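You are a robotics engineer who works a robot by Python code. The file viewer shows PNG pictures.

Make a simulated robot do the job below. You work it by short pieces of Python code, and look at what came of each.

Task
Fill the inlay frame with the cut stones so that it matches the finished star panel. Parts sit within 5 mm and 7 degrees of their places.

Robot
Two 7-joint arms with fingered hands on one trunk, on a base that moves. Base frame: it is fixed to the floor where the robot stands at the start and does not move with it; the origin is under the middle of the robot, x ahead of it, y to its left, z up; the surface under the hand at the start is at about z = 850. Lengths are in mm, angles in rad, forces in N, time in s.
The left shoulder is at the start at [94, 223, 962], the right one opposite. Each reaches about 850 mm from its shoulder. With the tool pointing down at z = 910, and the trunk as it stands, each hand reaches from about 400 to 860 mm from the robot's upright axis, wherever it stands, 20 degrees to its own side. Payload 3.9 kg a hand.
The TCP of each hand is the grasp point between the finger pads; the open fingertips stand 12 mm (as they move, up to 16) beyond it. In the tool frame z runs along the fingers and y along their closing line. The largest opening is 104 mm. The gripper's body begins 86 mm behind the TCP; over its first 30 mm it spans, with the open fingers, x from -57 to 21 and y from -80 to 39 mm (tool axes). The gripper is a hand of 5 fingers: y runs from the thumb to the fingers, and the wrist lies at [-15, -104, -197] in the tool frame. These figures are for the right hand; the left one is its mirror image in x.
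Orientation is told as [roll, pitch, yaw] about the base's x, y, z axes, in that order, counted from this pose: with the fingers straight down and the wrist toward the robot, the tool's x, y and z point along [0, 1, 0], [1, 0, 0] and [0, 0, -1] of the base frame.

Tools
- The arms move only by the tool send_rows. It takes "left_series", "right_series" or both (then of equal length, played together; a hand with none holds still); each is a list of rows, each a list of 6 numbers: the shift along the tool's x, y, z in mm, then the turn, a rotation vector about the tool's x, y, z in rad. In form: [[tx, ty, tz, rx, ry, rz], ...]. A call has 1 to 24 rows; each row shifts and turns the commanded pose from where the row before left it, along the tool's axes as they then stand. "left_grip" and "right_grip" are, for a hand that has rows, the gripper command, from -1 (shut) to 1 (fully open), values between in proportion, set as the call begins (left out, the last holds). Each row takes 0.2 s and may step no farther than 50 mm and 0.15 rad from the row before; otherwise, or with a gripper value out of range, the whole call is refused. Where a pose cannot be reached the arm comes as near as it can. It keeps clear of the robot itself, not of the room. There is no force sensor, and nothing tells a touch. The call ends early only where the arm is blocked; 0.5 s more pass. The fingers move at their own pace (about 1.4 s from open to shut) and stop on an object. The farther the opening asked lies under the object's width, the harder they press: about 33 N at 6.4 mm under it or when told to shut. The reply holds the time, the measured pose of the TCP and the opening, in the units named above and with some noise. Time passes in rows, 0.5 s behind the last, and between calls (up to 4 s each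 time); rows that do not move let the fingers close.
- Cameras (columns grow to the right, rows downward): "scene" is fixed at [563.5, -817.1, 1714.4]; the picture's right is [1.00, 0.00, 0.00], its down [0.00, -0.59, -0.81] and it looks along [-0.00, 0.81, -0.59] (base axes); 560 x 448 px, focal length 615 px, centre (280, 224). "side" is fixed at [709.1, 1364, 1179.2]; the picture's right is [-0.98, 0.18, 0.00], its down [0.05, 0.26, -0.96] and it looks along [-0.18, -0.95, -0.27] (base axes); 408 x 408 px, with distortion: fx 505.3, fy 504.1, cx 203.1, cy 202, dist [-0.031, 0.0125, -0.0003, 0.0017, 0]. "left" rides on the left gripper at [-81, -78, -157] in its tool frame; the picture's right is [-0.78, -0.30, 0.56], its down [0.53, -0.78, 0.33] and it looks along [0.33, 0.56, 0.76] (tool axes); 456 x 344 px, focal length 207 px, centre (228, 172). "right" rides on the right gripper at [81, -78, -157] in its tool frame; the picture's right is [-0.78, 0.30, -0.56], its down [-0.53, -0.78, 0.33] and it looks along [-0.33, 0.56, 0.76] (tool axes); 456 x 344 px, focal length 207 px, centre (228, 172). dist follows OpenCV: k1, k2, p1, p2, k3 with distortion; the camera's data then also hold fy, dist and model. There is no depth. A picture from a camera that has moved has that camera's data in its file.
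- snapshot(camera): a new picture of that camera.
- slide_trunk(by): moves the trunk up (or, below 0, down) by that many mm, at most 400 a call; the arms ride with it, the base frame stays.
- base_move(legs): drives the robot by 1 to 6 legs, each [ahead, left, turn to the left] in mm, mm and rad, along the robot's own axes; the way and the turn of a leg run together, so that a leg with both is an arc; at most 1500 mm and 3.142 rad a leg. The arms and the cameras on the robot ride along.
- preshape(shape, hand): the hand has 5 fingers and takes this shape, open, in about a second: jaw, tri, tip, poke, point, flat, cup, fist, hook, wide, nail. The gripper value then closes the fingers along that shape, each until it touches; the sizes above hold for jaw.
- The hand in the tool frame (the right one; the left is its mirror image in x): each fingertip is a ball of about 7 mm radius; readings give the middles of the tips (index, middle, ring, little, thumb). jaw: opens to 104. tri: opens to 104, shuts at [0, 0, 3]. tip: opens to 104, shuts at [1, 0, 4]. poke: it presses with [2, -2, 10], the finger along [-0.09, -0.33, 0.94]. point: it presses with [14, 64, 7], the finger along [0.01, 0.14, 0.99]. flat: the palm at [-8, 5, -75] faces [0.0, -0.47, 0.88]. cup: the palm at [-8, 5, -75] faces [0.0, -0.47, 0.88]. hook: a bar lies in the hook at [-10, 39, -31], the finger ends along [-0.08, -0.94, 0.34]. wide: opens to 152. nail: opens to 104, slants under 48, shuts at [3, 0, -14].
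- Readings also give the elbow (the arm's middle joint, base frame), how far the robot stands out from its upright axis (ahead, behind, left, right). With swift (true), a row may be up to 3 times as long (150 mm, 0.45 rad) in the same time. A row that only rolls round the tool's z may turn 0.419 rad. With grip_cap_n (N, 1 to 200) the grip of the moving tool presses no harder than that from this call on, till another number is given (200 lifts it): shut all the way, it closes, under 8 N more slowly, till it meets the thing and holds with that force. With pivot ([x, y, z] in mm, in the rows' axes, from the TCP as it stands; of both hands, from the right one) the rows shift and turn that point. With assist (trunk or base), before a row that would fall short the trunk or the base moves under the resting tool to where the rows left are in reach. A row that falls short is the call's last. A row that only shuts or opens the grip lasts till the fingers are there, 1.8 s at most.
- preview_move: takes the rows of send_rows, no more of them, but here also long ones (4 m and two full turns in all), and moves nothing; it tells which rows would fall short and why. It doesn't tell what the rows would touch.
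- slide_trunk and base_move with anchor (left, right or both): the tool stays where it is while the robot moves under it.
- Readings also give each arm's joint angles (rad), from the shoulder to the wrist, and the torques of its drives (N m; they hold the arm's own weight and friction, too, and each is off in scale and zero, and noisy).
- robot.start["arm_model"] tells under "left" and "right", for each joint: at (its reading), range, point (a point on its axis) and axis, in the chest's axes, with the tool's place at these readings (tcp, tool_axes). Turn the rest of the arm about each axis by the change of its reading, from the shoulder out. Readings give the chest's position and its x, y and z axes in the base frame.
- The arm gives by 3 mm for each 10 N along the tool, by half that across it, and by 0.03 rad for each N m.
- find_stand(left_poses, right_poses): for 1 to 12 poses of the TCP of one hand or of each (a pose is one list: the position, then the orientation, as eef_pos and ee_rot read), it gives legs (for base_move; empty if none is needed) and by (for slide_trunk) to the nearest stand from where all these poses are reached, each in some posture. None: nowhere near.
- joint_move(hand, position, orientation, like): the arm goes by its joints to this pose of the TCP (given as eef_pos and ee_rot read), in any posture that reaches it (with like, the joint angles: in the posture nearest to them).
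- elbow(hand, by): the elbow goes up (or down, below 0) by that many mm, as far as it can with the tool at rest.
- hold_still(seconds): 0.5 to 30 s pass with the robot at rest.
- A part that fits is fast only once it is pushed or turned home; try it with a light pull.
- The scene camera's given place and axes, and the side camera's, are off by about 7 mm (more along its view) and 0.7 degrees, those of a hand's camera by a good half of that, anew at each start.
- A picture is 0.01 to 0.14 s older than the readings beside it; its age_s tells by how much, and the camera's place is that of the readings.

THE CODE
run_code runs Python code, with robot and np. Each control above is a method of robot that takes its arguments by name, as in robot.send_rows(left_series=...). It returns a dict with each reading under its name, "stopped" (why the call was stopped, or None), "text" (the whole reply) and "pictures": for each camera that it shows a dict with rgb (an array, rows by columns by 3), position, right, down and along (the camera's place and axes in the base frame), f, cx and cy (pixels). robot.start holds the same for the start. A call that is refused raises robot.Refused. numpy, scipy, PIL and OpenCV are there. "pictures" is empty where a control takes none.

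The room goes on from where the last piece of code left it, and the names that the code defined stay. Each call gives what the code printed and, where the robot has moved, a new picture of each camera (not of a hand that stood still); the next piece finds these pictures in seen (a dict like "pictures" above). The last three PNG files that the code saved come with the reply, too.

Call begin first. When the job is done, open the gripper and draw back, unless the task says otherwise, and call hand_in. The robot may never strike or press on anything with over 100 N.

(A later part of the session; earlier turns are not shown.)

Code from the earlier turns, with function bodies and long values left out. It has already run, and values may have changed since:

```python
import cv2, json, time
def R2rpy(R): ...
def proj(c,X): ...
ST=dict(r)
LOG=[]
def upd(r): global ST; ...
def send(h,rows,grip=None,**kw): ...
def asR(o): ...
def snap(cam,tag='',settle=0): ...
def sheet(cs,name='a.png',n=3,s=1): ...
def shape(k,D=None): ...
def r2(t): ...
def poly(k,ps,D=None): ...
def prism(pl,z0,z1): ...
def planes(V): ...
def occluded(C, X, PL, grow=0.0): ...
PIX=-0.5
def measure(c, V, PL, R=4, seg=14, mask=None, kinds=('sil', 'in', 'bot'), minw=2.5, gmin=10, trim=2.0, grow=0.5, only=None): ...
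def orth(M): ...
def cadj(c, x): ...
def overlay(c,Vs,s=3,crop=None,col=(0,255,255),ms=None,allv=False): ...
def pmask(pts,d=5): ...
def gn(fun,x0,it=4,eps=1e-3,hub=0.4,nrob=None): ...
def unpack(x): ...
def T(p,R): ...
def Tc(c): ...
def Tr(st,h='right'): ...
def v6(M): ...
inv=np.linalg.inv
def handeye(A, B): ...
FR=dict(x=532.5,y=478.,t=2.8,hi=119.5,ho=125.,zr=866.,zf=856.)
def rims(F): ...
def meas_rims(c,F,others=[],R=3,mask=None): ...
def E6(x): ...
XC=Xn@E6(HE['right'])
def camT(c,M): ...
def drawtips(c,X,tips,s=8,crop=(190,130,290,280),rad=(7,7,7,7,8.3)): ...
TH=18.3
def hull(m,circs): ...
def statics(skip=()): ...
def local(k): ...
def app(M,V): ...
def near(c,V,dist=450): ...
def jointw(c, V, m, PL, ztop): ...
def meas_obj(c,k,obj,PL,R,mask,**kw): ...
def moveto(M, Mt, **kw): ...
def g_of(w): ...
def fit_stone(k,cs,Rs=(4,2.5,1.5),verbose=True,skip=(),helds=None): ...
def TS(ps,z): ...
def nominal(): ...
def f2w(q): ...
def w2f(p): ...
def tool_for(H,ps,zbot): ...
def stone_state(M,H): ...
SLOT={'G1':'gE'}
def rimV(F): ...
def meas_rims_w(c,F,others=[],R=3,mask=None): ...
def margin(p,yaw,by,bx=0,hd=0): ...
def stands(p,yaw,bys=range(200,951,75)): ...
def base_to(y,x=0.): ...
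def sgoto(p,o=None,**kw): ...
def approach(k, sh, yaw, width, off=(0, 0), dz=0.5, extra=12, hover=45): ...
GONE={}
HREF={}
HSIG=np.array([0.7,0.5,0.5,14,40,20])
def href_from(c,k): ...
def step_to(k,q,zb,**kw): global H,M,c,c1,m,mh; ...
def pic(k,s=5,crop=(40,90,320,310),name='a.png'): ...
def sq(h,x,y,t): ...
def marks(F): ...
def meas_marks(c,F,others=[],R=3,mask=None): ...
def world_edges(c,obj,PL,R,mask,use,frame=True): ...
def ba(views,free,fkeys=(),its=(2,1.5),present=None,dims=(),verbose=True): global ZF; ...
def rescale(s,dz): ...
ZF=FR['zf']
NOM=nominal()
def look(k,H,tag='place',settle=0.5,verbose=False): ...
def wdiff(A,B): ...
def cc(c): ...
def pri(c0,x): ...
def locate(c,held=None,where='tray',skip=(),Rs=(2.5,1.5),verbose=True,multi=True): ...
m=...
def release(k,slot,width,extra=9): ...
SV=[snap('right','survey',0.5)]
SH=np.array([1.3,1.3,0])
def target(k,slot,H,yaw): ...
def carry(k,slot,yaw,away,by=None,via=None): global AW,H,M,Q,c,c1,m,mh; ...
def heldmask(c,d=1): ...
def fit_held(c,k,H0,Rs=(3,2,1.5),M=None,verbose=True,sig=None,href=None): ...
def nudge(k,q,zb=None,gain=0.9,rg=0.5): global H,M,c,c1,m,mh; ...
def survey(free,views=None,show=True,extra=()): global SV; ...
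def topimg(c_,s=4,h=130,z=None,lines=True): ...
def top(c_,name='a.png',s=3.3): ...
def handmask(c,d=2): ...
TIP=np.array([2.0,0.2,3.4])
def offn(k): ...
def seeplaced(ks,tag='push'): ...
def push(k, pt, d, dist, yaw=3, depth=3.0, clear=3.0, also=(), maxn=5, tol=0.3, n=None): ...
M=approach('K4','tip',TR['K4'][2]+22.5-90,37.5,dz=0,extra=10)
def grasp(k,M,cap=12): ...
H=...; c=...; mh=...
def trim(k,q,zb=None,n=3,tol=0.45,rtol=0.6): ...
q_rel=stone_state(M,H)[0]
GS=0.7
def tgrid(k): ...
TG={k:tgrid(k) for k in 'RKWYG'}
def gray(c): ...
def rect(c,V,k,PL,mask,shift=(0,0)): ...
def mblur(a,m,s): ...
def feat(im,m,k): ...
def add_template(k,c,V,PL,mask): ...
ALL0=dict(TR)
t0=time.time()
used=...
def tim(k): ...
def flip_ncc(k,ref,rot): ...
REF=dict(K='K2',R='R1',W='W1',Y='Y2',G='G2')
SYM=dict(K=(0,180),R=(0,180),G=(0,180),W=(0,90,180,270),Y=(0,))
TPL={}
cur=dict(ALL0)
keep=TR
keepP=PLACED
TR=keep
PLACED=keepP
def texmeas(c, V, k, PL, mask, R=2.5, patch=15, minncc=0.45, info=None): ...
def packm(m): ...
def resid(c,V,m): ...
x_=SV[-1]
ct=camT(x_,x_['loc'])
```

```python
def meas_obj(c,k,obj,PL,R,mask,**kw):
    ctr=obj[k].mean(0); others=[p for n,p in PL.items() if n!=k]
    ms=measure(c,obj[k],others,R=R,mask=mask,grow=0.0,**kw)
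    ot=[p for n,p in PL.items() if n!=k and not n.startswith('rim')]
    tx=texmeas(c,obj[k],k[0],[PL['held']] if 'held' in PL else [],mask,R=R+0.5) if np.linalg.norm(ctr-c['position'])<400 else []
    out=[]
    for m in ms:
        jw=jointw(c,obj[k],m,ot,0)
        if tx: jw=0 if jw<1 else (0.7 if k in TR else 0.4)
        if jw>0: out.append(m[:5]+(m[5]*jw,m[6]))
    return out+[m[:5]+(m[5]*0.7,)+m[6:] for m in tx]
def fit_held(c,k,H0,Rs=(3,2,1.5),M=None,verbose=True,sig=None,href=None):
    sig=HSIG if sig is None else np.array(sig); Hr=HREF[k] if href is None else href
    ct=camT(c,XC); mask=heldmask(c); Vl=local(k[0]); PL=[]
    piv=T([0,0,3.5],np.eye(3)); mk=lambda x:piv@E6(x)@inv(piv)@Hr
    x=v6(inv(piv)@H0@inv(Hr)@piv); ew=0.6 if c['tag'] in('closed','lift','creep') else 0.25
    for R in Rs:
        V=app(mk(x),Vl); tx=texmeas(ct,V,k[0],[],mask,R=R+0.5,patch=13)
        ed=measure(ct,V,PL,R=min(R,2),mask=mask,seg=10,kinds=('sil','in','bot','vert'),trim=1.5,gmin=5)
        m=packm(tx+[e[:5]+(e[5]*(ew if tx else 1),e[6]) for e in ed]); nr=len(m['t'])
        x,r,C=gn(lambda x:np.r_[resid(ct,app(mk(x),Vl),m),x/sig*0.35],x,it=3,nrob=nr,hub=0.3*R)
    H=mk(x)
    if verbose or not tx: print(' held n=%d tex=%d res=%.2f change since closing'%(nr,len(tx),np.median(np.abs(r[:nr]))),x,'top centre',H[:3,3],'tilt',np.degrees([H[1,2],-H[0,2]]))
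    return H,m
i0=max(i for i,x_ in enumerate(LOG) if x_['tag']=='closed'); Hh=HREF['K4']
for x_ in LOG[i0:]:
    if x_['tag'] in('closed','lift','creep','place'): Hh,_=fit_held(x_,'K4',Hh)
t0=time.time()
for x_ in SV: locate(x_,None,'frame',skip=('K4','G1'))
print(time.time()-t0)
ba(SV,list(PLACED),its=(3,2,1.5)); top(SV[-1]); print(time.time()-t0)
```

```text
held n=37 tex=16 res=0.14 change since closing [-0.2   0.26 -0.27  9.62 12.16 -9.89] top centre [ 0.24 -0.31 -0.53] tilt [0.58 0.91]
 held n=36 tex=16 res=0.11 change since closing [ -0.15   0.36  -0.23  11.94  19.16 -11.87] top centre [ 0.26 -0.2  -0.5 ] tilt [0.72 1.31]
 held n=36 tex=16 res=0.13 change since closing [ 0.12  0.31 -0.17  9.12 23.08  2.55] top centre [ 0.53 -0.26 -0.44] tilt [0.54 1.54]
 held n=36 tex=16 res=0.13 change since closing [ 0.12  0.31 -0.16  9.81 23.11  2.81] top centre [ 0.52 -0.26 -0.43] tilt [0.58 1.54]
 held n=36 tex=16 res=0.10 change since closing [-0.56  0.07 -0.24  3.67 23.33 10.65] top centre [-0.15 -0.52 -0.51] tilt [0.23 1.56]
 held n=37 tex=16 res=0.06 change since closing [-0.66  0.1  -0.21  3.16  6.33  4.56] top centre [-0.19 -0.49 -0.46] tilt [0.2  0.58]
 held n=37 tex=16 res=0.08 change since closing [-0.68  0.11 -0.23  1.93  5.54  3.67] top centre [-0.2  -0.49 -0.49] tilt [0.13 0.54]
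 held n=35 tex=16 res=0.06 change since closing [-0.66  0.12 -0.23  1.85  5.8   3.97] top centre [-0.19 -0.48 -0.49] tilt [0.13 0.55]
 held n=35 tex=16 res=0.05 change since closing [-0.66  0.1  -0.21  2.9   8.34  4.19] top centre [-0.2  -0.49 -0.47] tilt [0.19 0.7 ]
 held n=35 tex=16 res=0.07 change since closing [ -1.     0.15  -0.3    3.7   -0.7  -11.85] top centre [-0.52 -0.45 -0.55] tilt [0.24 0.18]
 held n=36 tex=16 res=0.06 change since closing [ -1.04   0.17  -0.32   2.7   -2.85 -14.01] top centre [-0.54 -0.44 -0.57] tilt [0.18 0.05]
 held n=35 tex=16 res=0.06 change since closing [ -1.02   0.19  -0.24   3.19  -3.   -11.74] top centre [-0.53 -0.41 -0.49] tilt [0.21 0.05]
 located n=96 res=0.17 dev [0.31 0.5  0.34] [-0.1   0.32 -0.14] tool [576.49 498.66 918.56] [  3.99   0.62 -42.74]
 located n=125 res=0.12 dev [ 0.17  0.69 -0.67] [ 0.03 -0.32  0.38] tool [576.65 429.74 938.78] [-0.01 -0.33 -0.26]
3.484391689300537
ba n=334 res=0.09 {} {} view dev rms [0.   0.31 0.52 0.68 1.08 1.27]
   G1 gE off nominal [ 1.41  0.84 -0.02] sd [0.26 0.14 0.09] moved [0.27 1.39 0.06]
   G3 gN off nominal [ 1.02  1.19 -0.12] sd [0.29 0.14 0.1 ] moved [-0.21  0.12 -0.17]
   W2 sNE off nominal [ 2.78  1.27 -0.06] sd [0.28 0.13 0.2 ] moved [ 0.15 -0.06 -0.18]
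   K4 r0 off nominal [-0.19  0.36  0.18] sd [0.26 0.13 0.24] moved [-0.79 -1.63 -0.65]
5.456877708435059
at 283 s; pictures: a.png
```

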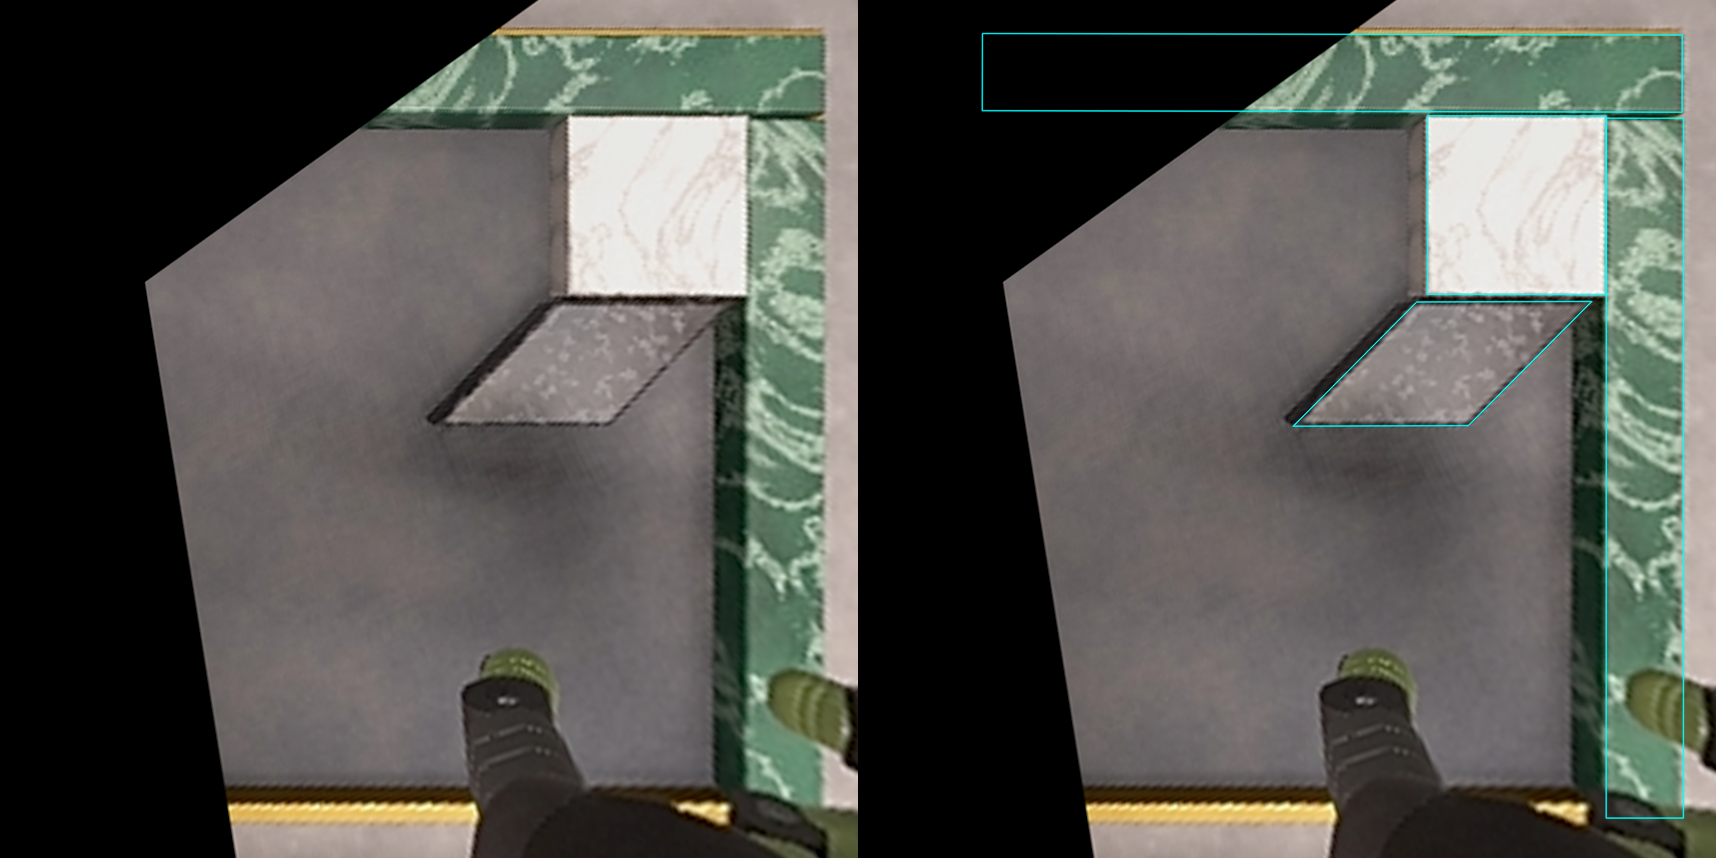

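```python
rel=[i for i,x_ in enumerate(LOG) if x_['tag']=='released']
keepP=dict(PLACED)
for k,i,present in (('W2',rel[2],('G1','G3')),('K4',rel[3],('G1','G3','W2'))):
    PLACED={n:keepP[n] for n in present}
    x_=LOG[i-1]; Hh,_=fit_held(x_,k,HREF[k]); c1,M_,m_=locate(x_,(k,Hh),'frame'); q,z_,tl=stone_state(M_,Hh); print(k,'before',q-NOM[SLOT[k]],z_,tl)
    PLACED[k]=f2w(q)
    for x_ in LOG[i:i+2]:
        c1,M_,m_=locate(x_,None,'frame',skip=(k,),verbose=False); fit_stone(k,[x_],verbose=False); print('   after',offn(k),M_[:3,3])
PLACED=keepP
```

```text
held n=47 tex=26 res=0.08 change since closing [ -0.7   -0.14  -0.02   6.94  22.84 -15.27] top centre [-0.55  0.35  0.25] tilt [0.41 1.29]
 located n=122 res=0.16 dev [-0.35  0.21 -0.75] [-0.02 -0.06 -0.16] tool [595.56 549.21 887.4 ] [-1.37 -0.62  2.34]
W2 before [ 1.27  1.43 89.89] 12.408902523553934 [-0.21  0.07]
   after [-0.05  0.87  0.46] [596.2  549.77 886.87]
   after [0.06 1.35 0.27] [596.26 551.22 928.75]
 held n=35 tex=16 res=0.06 change since closing [ -1.02   0.19  -0.24   3.21  -2.98 -11.72] top centre [-0.53 -0.41 -0.49] tilt [0.21 0.05]
 located n=106 res=0.12 dev [-0.43  0.44 -0.06] [-0.17  0.21 -0.04] tool [577.82 499.07 877.17] [  4.02   0.66 -42.76]
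K4 before [-0.38 -0.17  0.56] 2.8727685069349036 [-2.12 -3.57]
   after [-0.29  0.31  0.55] [577.76 498.96 877.07]
   after [-0.25  0.3   0.13] [576.57 498.68 918.57]
at 283 s; pictures: none, as the robot has not moved
```

```python
def regrip(k,sh,yaw,width,off=(0,0),dz=0,extra=9,cap=8,lift=2.5):
    global c,c1,M,H,m,mh
    if ST['right_shape']!=sh: upd(robot.preshape(shape=sh,hand='right'))
    Mt=T(np.r_[PLACED[k][:2]+r2(PLACED[k][2])@np.array(off,float),ZF+TH+dz],asR(yaw))
    sgoto(Mt[:3,3]+[0,0,40],Mt[:3,:3],grip=g_of(width+extra)); sgoto(Mt[:3,3]+[0,0,16],Mt[:3,:3],step=8)
    c=snap('right','pre2',0.5); c1,M,m=locate(c,None,'frame',verbose=False)
    for i in range(3):
        moveto(M,Mt,step=5); c=snap('right','pre2',0.5); c1,M,m=locate(c,None,'frame',verbose=False); e=v6(inv(Mt)@M); print('  error in tool axes',e)
        if np.abs(e[:3]).max()<0.6 and np.abs(e[3:]).max()<12: break
    send('right',[[0]*6],grip=-1,grip_cap_n=cap); upd(robot.hold_still(seconds=0.5))
    c=snap('right','closed2'); H0=inv(M)@TS(PLACED[k],ZF+TH); HREF[k]=H0; H,mh=fit_held(c,k,H0,sig=[3,3,0.05,1,1,80],Rs=(3.5,2,1.5)); HREF[k]=H
    del PLACED[k]; send('right',[[0,0,-lift/2,0,0,0]]*2); c,c1,M,H,m,mh=look(k,H)
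def target(k,slot,H,yaw):
    per={'W':90,'R':180,'K':180,'G':180,'Y':360}[k[0]]; best=None
    for n in range(-8,8):
        q=NOM[slot]+SH+[0,0,per*n]
        if not -180<=q[2]<=180: continue
        y=np.degrees(R2rpy(tool_for(H,f2w(q),ZF)[:3,:3]))[2]; d=abs((y-yaw+180)%360-180)
        if best is None or d<best[0]: best=(d,q,y)
    print(' target',best[1],'tool yaw %.1f'%best[2]); assert best[0]<15
    return best[1]
regrip('K4','tip',-42,37.5)
Q=target('K4','r0',H,-42)+[0.3,0,0]; trim('K4',Q,2.0,n=4,tol=0.4)
q_rel=stone_state(M,H)[0]
cr=release('K4','r0',37.5)
survey(['K4'],[([575,430,940],0)]); print('released at',q_rel-NOM['r0'])
```

```text
error in tool axes [ 0.47 -0.76 -0.7  -1.19  0.83  5.57]
  error in tool axes [ 0.36  0.79  0.36 -9.08  5.85 -4.11]
  error in tool axes [ 0.18  0.51  0.59  5.52 -0.92  2.61]
 held n=34 tex=16 res=0.06 change since closing [-0.31 -0.61 -0.   -0.01 -0.   12.6 ] top centre [-0.48 -1.12 -0.58] tilt [-0.32  0.05]
  stone in frame [45.25 20.16 22.04] bottom 2.2 tilt [-0.18 -0.22] | in tool [-0.42 -1.21 -0.55] [-0.32  0.34] open 31.6
 target [48.47 20.84 22.5 ] tool yaw -41.6
  stone in frame [48.8  20.29 22.82] bottom 2.9 tilt [0.36 0.27] | in tool [-0.72 -1.07 -0.73] [-0.2  -0.18] open 32.9
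  stone in frame [48.71 20.61 22.82] bottom 1.8 tilt [0.38 0.35] | in tool [-0.72 -1.06 -0.71] [-0.22 -0.26] open 32.9
ba n=336 res=0.10 {} {} view dev rms [0.4  0.18 0.43 0.33 1.45 2.08]
   K4 r0 off nominal [1.53 1.18 0.25] sd [0.09 0.09 0.23] moved [-0.02  0.11 -0.07]
released at [1.55 1.07 0.32]
at 303 s; pictures: scene, side, a.png
```

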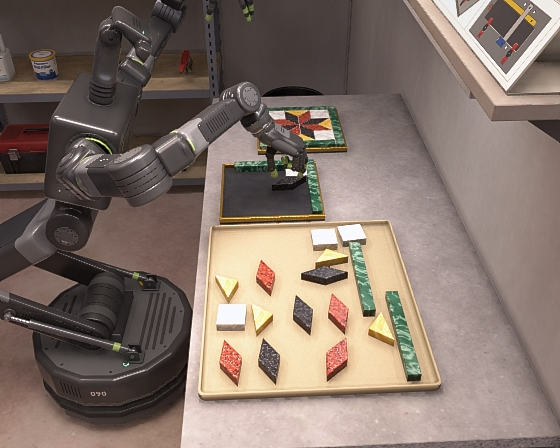

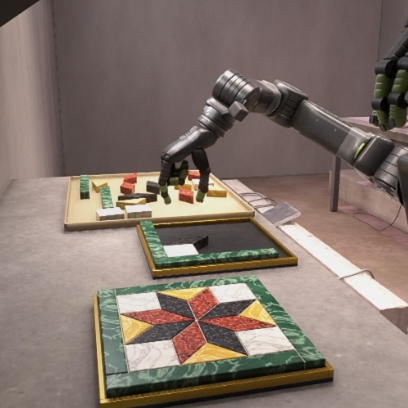

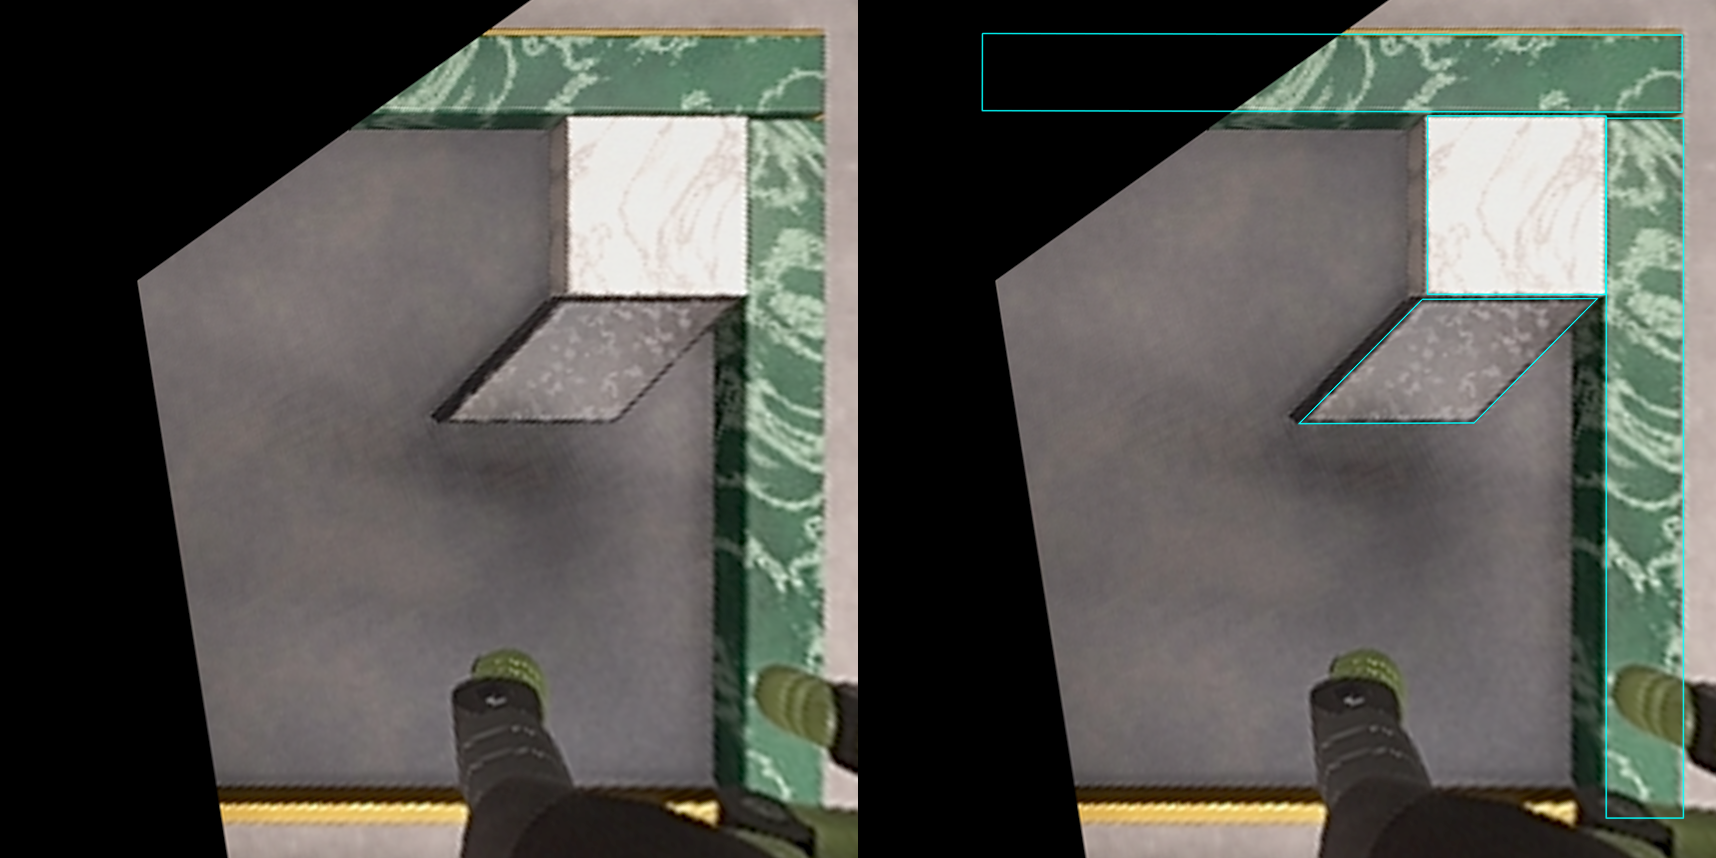

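```python
def wrap(a,c=0,per=180): return (a-c+per/2)%per-per/2+c
def rh_yaw(k,pair,c=-20): return wrap(TR[k][2]+(22.5 if pair=='B' else -22.5)-90,c)
def pstand(slot,yaw): p=f2w(NOM[slot]); return stands([p[0],p[1],885],yaw,range(375,851,75))
def kstand(k,yaw): return stands([TR[k][0],TR[k][1],874],yaw,range(0,676,75))
print(rh_yaw('R1','A'),kstand('R1',rh_yaw('R1','A')),pstand('r1',-42))
sgoto([560,400,960],0); base_to(540)
M=approach('R1','tip',rh_yaw('R1','A'),37.5,dz=0.2,extra=11)
H=grasp('R1',M,10)
assert ST['right_opening']>28
carry('R1','r1',-42,[-2.5,-0.7])
```

```text
-9.169736243924902 {0: 0.26, 75: 0.48, 150: 0.54, 225: 0.5, 300: 0.42, 375: 0.4, 450: 0.44, 525: 0.53, 600: 0.4, 675: 0.15} {375: 0.0, 450: 0.24, 525: 0.41, 600: 0.39, 675: 0.4, 750: 0.37, 825: 0.4}
 base [-2.2, 538.3, 0.008]
 located n=273 res=0.17 dev [ 0.46  0.43 -0.46] [-0.03  0.02 -0.23] tool [525.7  139.52 919.12] [-0.22  0.04 -9.41]
 located n=271 res=0.19 dev [ 0.05  1.78 -0.5 ] [ 0.01  0.48 -0.22] tool [525.55 138.8  891.05] [-0.17  0.03 -9.39]
 fit R1 [526.23 138.85 103.1 ] moved [-0.01 -0.29 -0.23] n 66 res 0.10 sd [0.06 0.07 0.16]
  error in tool axes [ 0.88  0.95 -0.4   2.02  3.99 -1.44]
  error in tool axes [-0.71 -0.39  0.04  1.79  3.95 -1.1 ]
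  error in tool axes [ 0.64  0.53  0.24 -6.39 -4.74 -0.68]
 held n=30 tex=14 res=0.12 change since closing [-0.05 -0.98 -0.   -0.01 -0.05 -2.95] top centre [-0.7  -1.5  -0.04] tilt [0.37 0.27]
30.0 [[-0.5, 21.8, 4.6], [-8.1, -2.0, -57.5], [-25.4, -5.3, -65.2], [-36.7, -5.1, -70.9], [-0.1, -25.4, 2.5]]
 held n=30 tex=14 res=0.08 change since closing [-0.25 -0.04 -0.   -3.72 -3.99 15.95] top centre [-0.91 -1.57 -0.04] tilt [0.15 0.04]
 target [20.84 48.47 67.5 ] tool yaw -41.4
 held n=30 tex=14 res=0.04 change since closing [-0.52 -0.05 -0.11 -5.13 -8.74 -3.35] top centre [-1.19 -1.57 -0.14] tilt [ 0.07 -0.23]
 located n=163 res=0.14 dev [ 0.04  0.6  -0.44] [-0.23  0.08  0.19] tool [549.55 526.18 902.9 ] [ -0.17   0.05 -41.44]
  stone in frame [18.59 48.17 68.6 ] bottom 28.3 tilt [0.35 0.22] | in tool [-1.19 -1.57 -0.14] [ 0.07 -0.23] open 30.1
  stone in frame [18.1  46.88 67.64] bottom 22.7 tilt [-0.1  -0.29] | in tool [-1.18 -1.55 -0.15] [ 0.07 -0.26] open 30.1
at 326 s; pictures: scene, right, left, side, b.png, a.png
```

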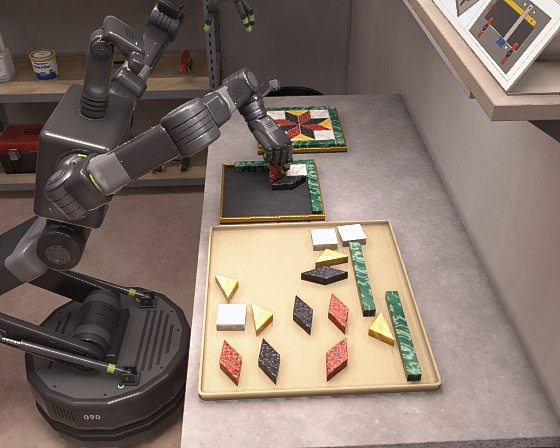

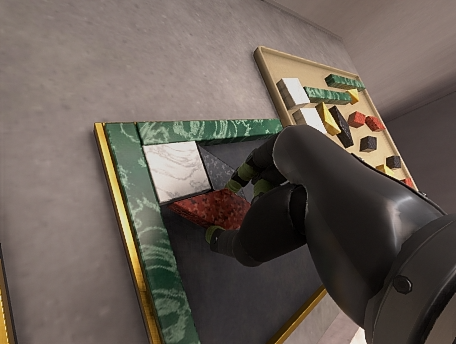

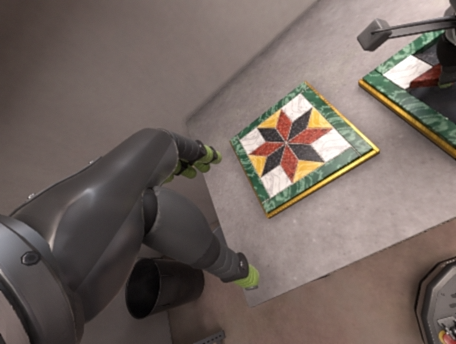

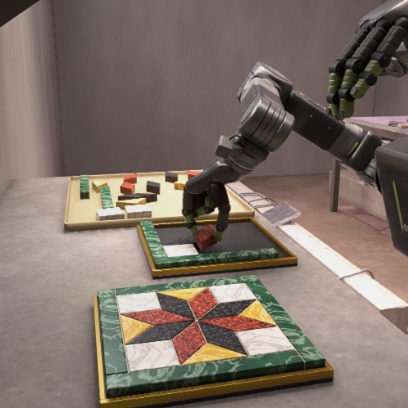

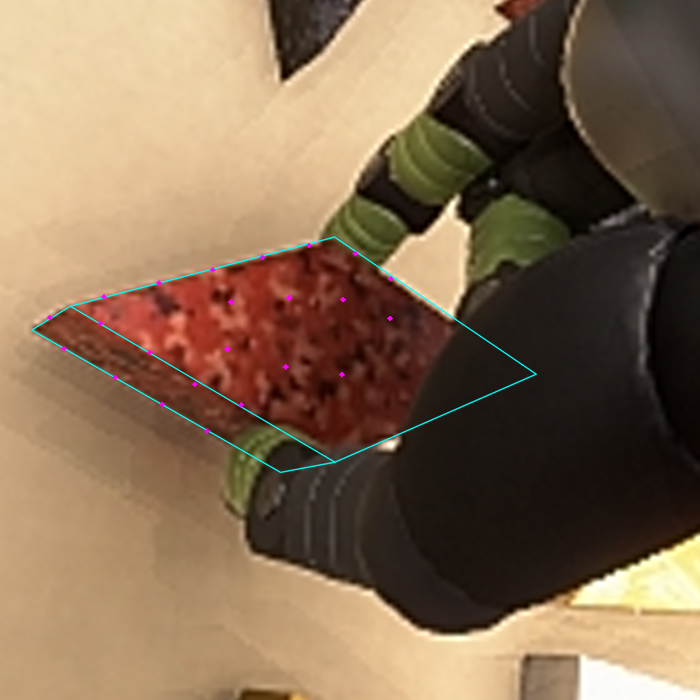

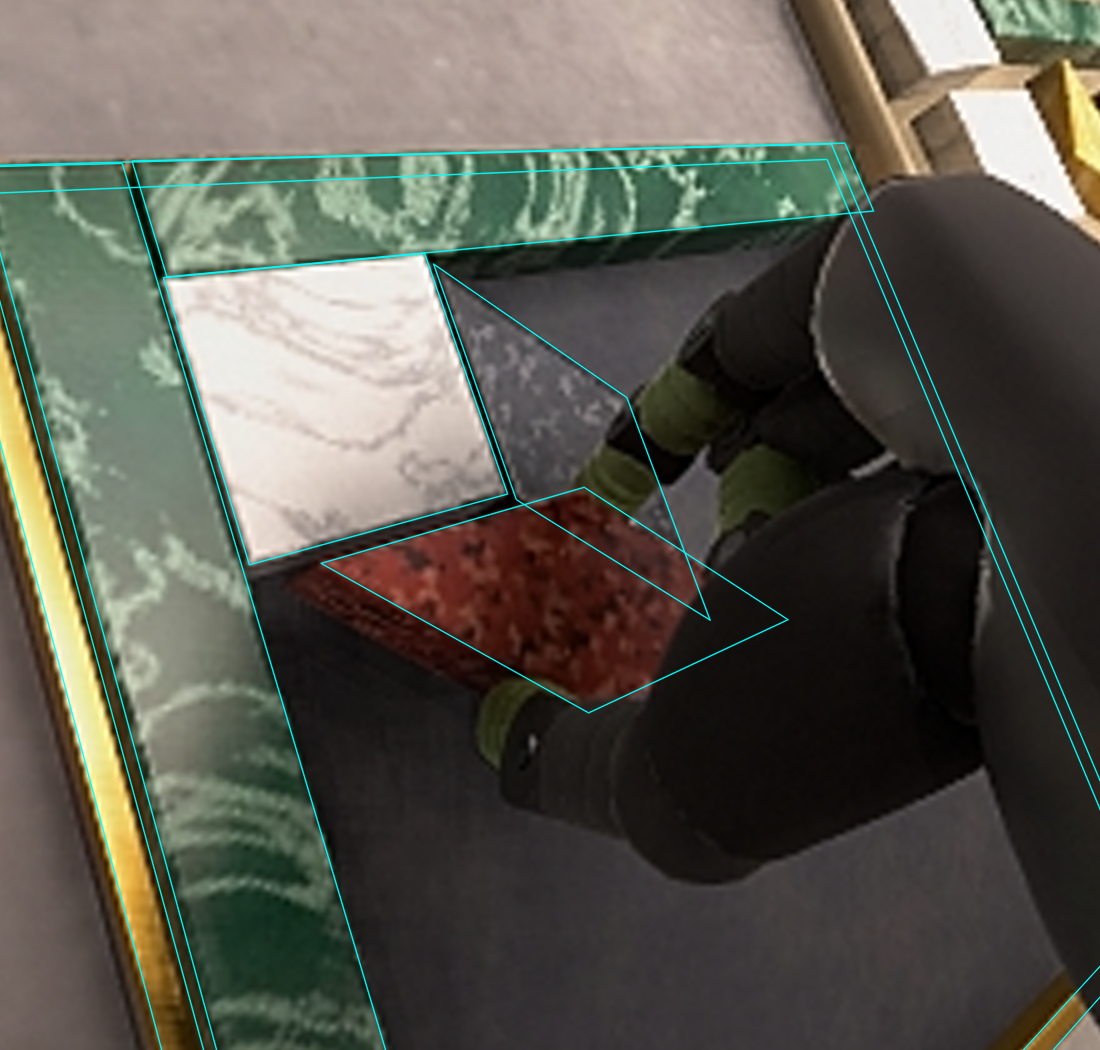

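```python
def sep(A,B):
    best=-1e9
    for P_,Q_ in((A,B),(B,A)):
        for i in range(len(P_)):
            e=P_[(i+1)%len(P_)]-P_[i]; n=np.array([e[1],-e[0]])/np.linalg.norm(e); best=max(best,((Q_-P_[i])@n).min())
    return best
def gaps(k,q,lim=6):
    A=poly(k[0],q); g={n:round(float(sep(A,poly(n[0],w2f(v)))),2) for n,v in PLACED.items() if n!=k}
    g['rim']=round(float(FR['hi']-np.abs(A).max()),2)
    return {n:v for n,v in g.items() if v<lim}
def seat(k,slot,width,zb,view,dq=(0,0,0)):
    global cr
    Qq=Q+np.array(dq,float); q0=stone_state(M,H)[0]; print(' gaps now',gaps(k,q0),'at target',gaps(k,Qq))
    step_to(k,Q+AW,zb+0.7,step=3); print(' gaps now',gaps(k,stone_state(M,H)[0]))
    nudge(k,Qq,zb); trim(k,Qq,n=4,tol=0.4)
    q_rel=stone_state(M,H)[0]; print(' gaps now',gaps(k,q_rel))
    cr=release(k,slot,width,extra=8)
    survey([k],[view]); e=q_rel-NOM[slot]; e[2]=wrap(e[2],0,90); print('released at',e,'gaps',gaps(k,w2f(PLACED[k])))
seat('R1','r1',37.5,13.2,([560,440,940],0),dq=(0.3,0,0))
```

```text
gaps now {'G3': 4.12, 'W2': 5.55, 'K4': 2.61} at target {'G3': 2.57, 'W2': 2.53, 'K4': 1.56}
  stone in frame [17.69 47.91 67.3 ] bottom 15.0 tilt [-0.1  0.1] | in tool [-1.18 -1.57 -0.15] [ 0.05 -0.23] open 30.1
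 gaps now {'G3': 3.21, 'W2': 5.87, 'K4': 3.58}
  stone in frame [20.61 48.48 67.38] bottom 13.2 tilt [-0.17  0.14] | in tool [-1.2  -1.69 -0.13] [ 0.01 -0.23] open 30.2
  stone in frame [20.62 48.45 67.36] bottom 13.2 tilt [-0.13  0.14] | in tool [-1.2  -1.68 -0.12] [ 0.04 -0.26] open 30.2
  stone in frame [21.79 48.76 69.11] bottom 13.7 tilt [ 0.11 -0.26] | in tool [-0.63 -1.47  0.02] [ 0.23 -0.  ] open 30.3
  stone in frame [21.79 48.96 67.45] bottom 13.9 tilt [-0.14 -0.77] | in tool [-0.05 -0.89 -0.09] [0.54 0.66] open 31.2
  stone in frame [21.72 48.41 67.42] bottom 13.4 tilt [-0.18 -0.32] | in tool [-0.02 -0.91 -0.07] [0.56 0.78] open 31.2
 gaps now {'G3': 2.65, 'W2': 1.94, 'K4': 1.1}
ba n=424 res=0.11 {} {} view dev rms [0.5  0.2  0.19 0.41 1.29 0.59]
   R1 r1 off nominal [ 2.97  2.39 -0.82] sd [0.07 0.07 0.17] moved [ 0.73  1.18 -0.75]
released at [ 2.18  1.25 -0.08] gaps {'G3': 1.76, 'W2': 0.57, 'K4': 1.27}
at 339 s; pictures: scene, right, side, a.png
```

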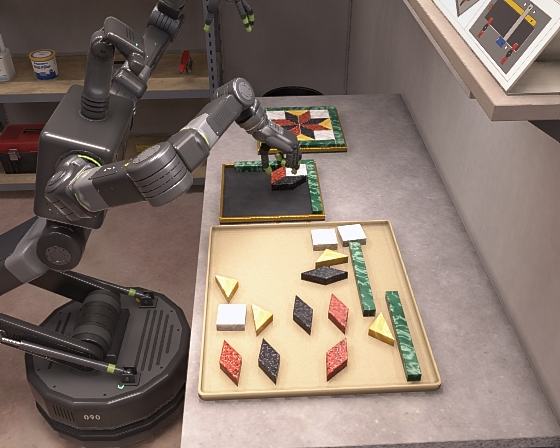

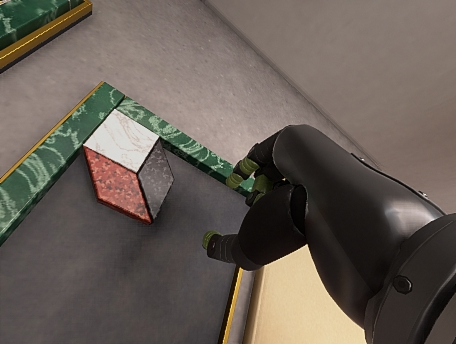

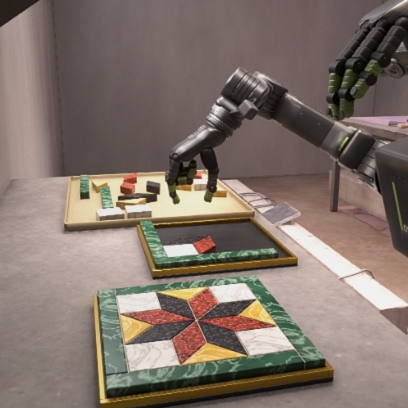

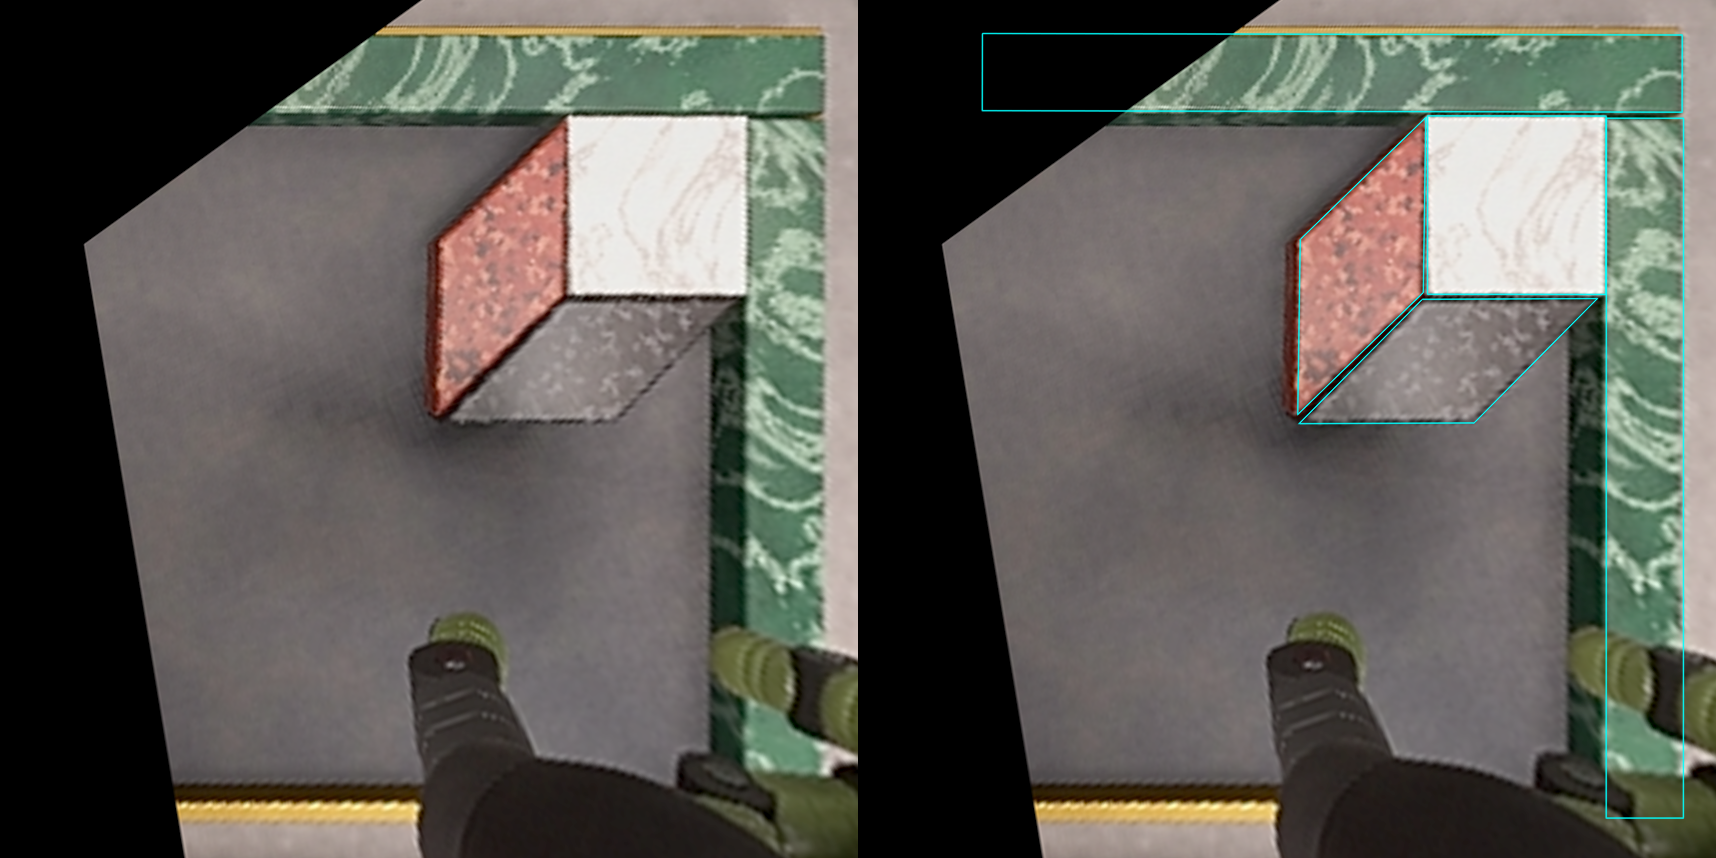

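```python
def drag(k,goal,yaw=3,press=2.0,off=(0,0),also=(),maxn=6,tol=0.35):
    # goal: wanted offset from nominal (frame axes)
    if ST['right_shape']!='poke': upd(robot.preshape(shape='poke',hand='right')); upd(robot.hold_still(seconds=1))
    R=asR(yaw); b=np.r_[PLACED[k][:2]+r2(FR['t'])@np.array(off,float),ZF+TH+7.0]; p=b-R@TIP
    sgoto(p+[0,0,25],R); sgoto(p+[0,0,8],R,step=6); c,M=seeplaced([k])
    moveto(M,T(p+[0,0,2],R),step=3); c,M=seeplaced([k]); print('   finger error',M[:3,3]-p-[0,0,2])
    moveto(M,T(p-[0,0,press],R),step=1); c,M=seeplaced([k]); print('   finger',M[:3,3]-p,ST['right_fingertips'][0]); g=1.0
    for i in range(maxn):
        e=np.array(goal)-offn(k)[:2]
        if np.linalg.norm(e)<tol: break
        e*=min(g,1.5/np.linalg.norm(e)); dw=np.r_[r2(FR['t'])@e,0]
        send('right',[list(np.r_[R.T@dw/2,0,0,0])]*2); c,M=seeplaced([k]+list(also)); print('   finger',M[:3,3]-p); g=0.8
    send('right',[list(np.r_[R.T@[0,0,1],0,0,0])]*4+[list(np.r_[R.T@[0,0,7],0,0,0])]*4)
drag('R1',(1.7,1.5))
survey(['R1','K4'],[([560,440,940],0)])
```

```text
{'R1': array([ 3.08,  2.13, -0.65])}
   {'R1': array([ 3.08,  2.23, -0.8 ])}
   finger error [ 0.43 -0.13 -0.46]
   {'R1': array([ 2.9 ,  2.28, -0.76])}
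   finger [0.4  0.44 1.32] [1.8, 0.3, 2.9]
   {'R1': array([ 2.79,  2.14, -0.75])}
   finger [-0.13  0.23  1.45]
   {'R1': array([ 2.6 ,  2.22, -0.72])}
   finger [-2.01 -0.97  0.14]
   {'R1': array([ 2.6 ,  2.14, -0.84])}
   finger [-3.43 -0.78  0.69]
   {'R1': array([ 2.72,  1.95, -0.74])}
   finger [-3.34 -1.24  1.02]
   {'R1': array([ 2.8 ,  1.75, -0.68])}
   finger [-4.   -2.44  1.21]
   {'R1': array([ 2.62,  1.5 , -0.54])}
   finger [-4.34 -3.09  1.46]
ba n=385 res=0.10 {} {} view dev rms [0.22 0.22 0.23 0.03 1.09 0.74]
   R1 r1 off nominal [ 2.61  1.67 -0.48] sd [0.08 0.08 0.19] moved [-0.01  0.17  0.06]
   K4 r0 off nominal [1.71 1.22 0.19] sd [0.12 0.12 0.32] moved [ 0.18  0.04 -0.06]
at 359 s; pictures: scene, right, side, a.png
```

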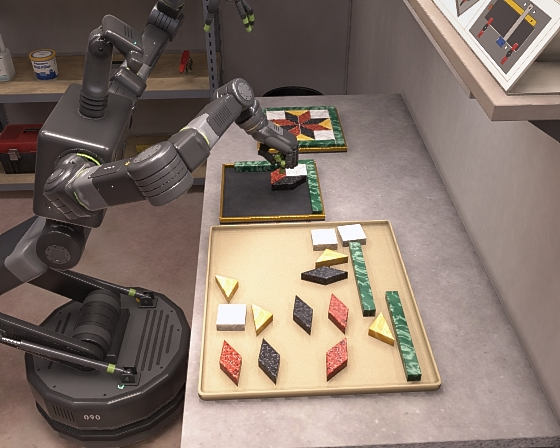

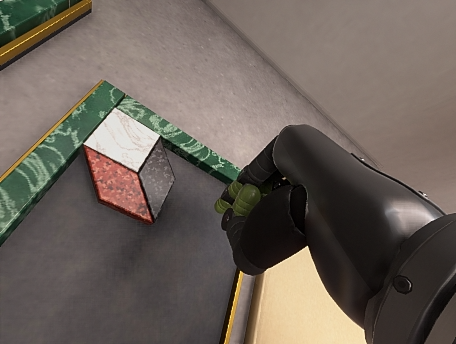

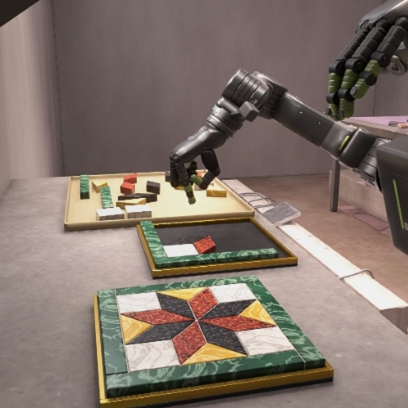

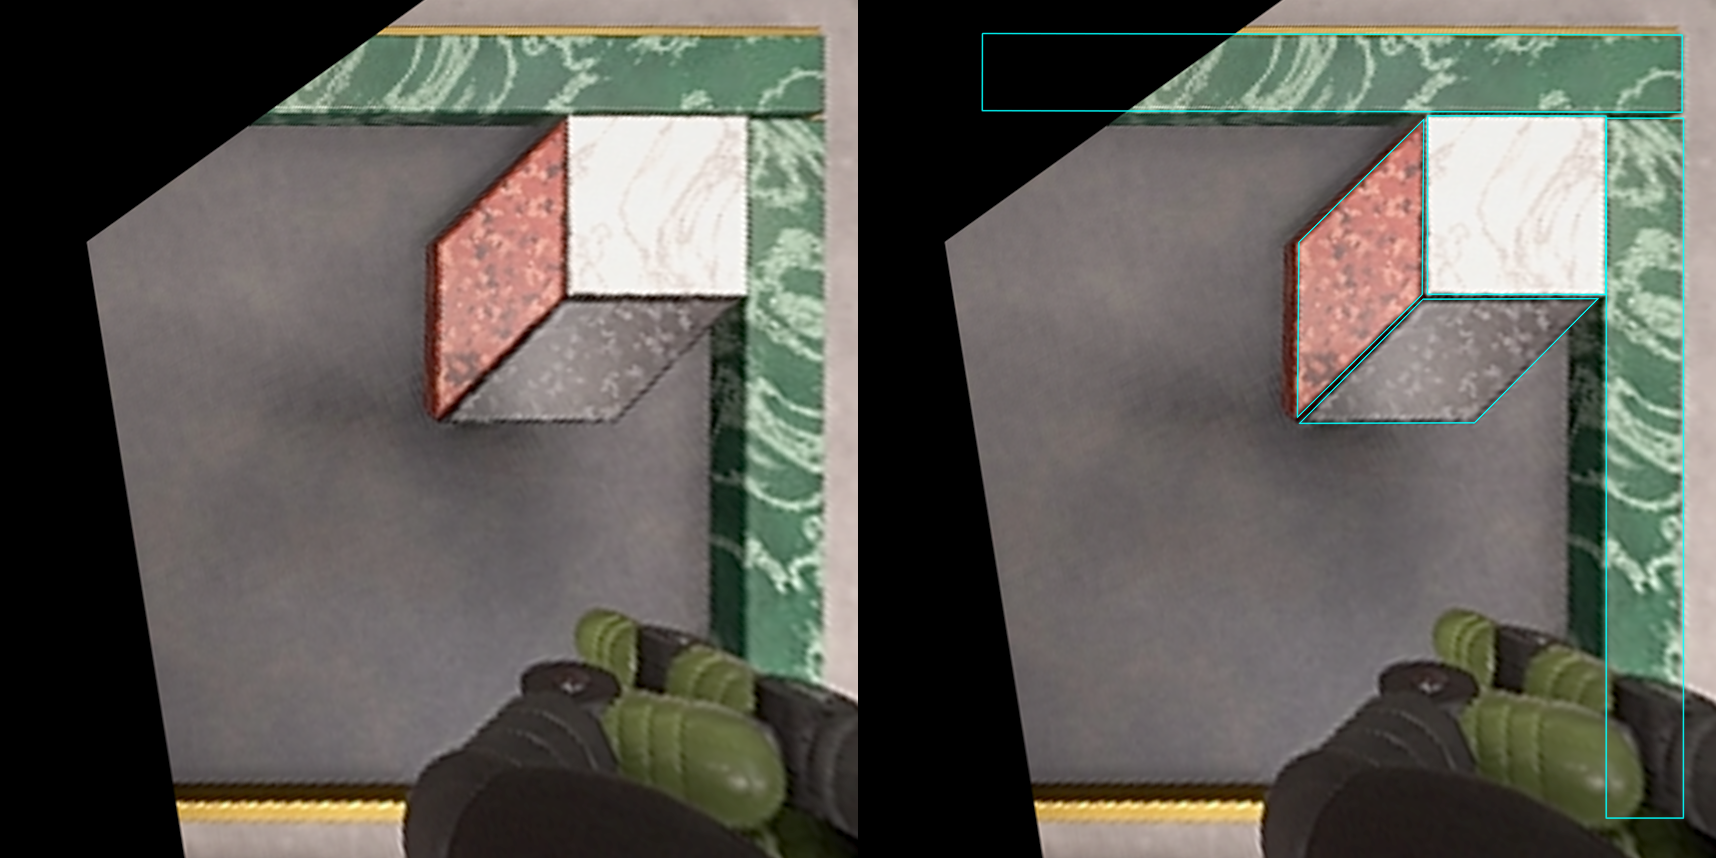

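```python
def pdist(p,pl):
    d=[]; ins=True
    for i in range(len(pl)):
        a=pl[i]; e=pl[(i+1)%len(pl)]-a; t=np.clip((p-a)@e/(e@e),0,1); d.append(np.linalg.norm(p-a-t*e)); ins&=(e[0]*(p-a)[1]-e[1]*(p-a)[0])>0
    return -min(d) if ins else min(d)
def room(k,sh,yaw,opening,off=(0,0)):
    ctr=TR[k][:2]+r2(TR[k][2])@np.array(off,float); R=asR(yaw)[:2,:2]; out={}
    tips=[('thumb',[0,-opening/2-8.3],8.5),('nail',[0,-opening/2-14],6)]+([('index',[0,opening/2+7],7.3)] if sh=='tip' else [('index',[9.3,opening/2+7],7.3),('middle',[-9.3,opening/2+7],7.3)])
    for nm,t,r_ in tips:
        p=ctr+R@np.array(t); dd={n:pdist(p,poly(n[0],v))-r_ for n,v in TR.items() if n!=k}; n=min(dd,key=dd.get) if dd else None
        out[nm]=(n,round(float(dd[n]),1) if n else 99,'self',round(float(pdist(p,poly(k[0],TR[k]))-r_),1),p.round(0).tolist())
    return out
def tri_grip(k,side,c=-20):
    s=1 if side=='P' else -1; return wrap(TR[k][2]+22.5*s,c),(1.67,3.2*s)
yw,off=tri_grip('Y3','P'); print(yw,room('Y3','tip',yw,43,off),kstand('Y3',yw),pstand('tE',25))
sgoto([600,380,960],-20)
M=approach('Y3','tip',yw,32,off=off,dz=-0.2,extra=11)
```

```text
-51.51441598320426 {'thumb': ('W3', 7.0, 'self', 5.0, [642.0, 223.0]), 'nail': ('W3', 4.8, 'self', 12.8, [638.0, 227.0]), 'index': ('K1', 15.0, 'self', 5.0, [678.0, 177.0])} {0: -0.32, 75: -0.15, 150: 0.09, 225: 0.35, 300: 0.43, 375: 0.42, 450: 0.46, 525: 0.51, 600: 0.54, 675: 0.61} {375: 0.48, 450: 0.7, 525: 0.63, 600: 0.49, 675: 0.31, 750: 0.09, 825: -0.15}
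 located n=179 res=0.13 dev [ 0.09  1.53 -1.19] [-0.38 -0.64  0.19] tool [661.47 199.93 919.41] [  0.06  -0.25 -51.8 ]
 located n=188 res=0.15 dev [ 0.16  1.4  -0.15] [-0.26 -0.16  0.34] tool [659.58 200.15 889.68] [  0.21   0.16 -51.21]
 fit Y3 [663.98 198.43 106.54] moved [-0.13 -0.08  0.55] n 50 res 0.13 sd [0.11 0.08 0.3 ]
  error in tool axes [ 0.18  0.53  0.31 -4.61 -2.09  3.5 ]
at 368 s; pictures: scene, right, side, a.png
```

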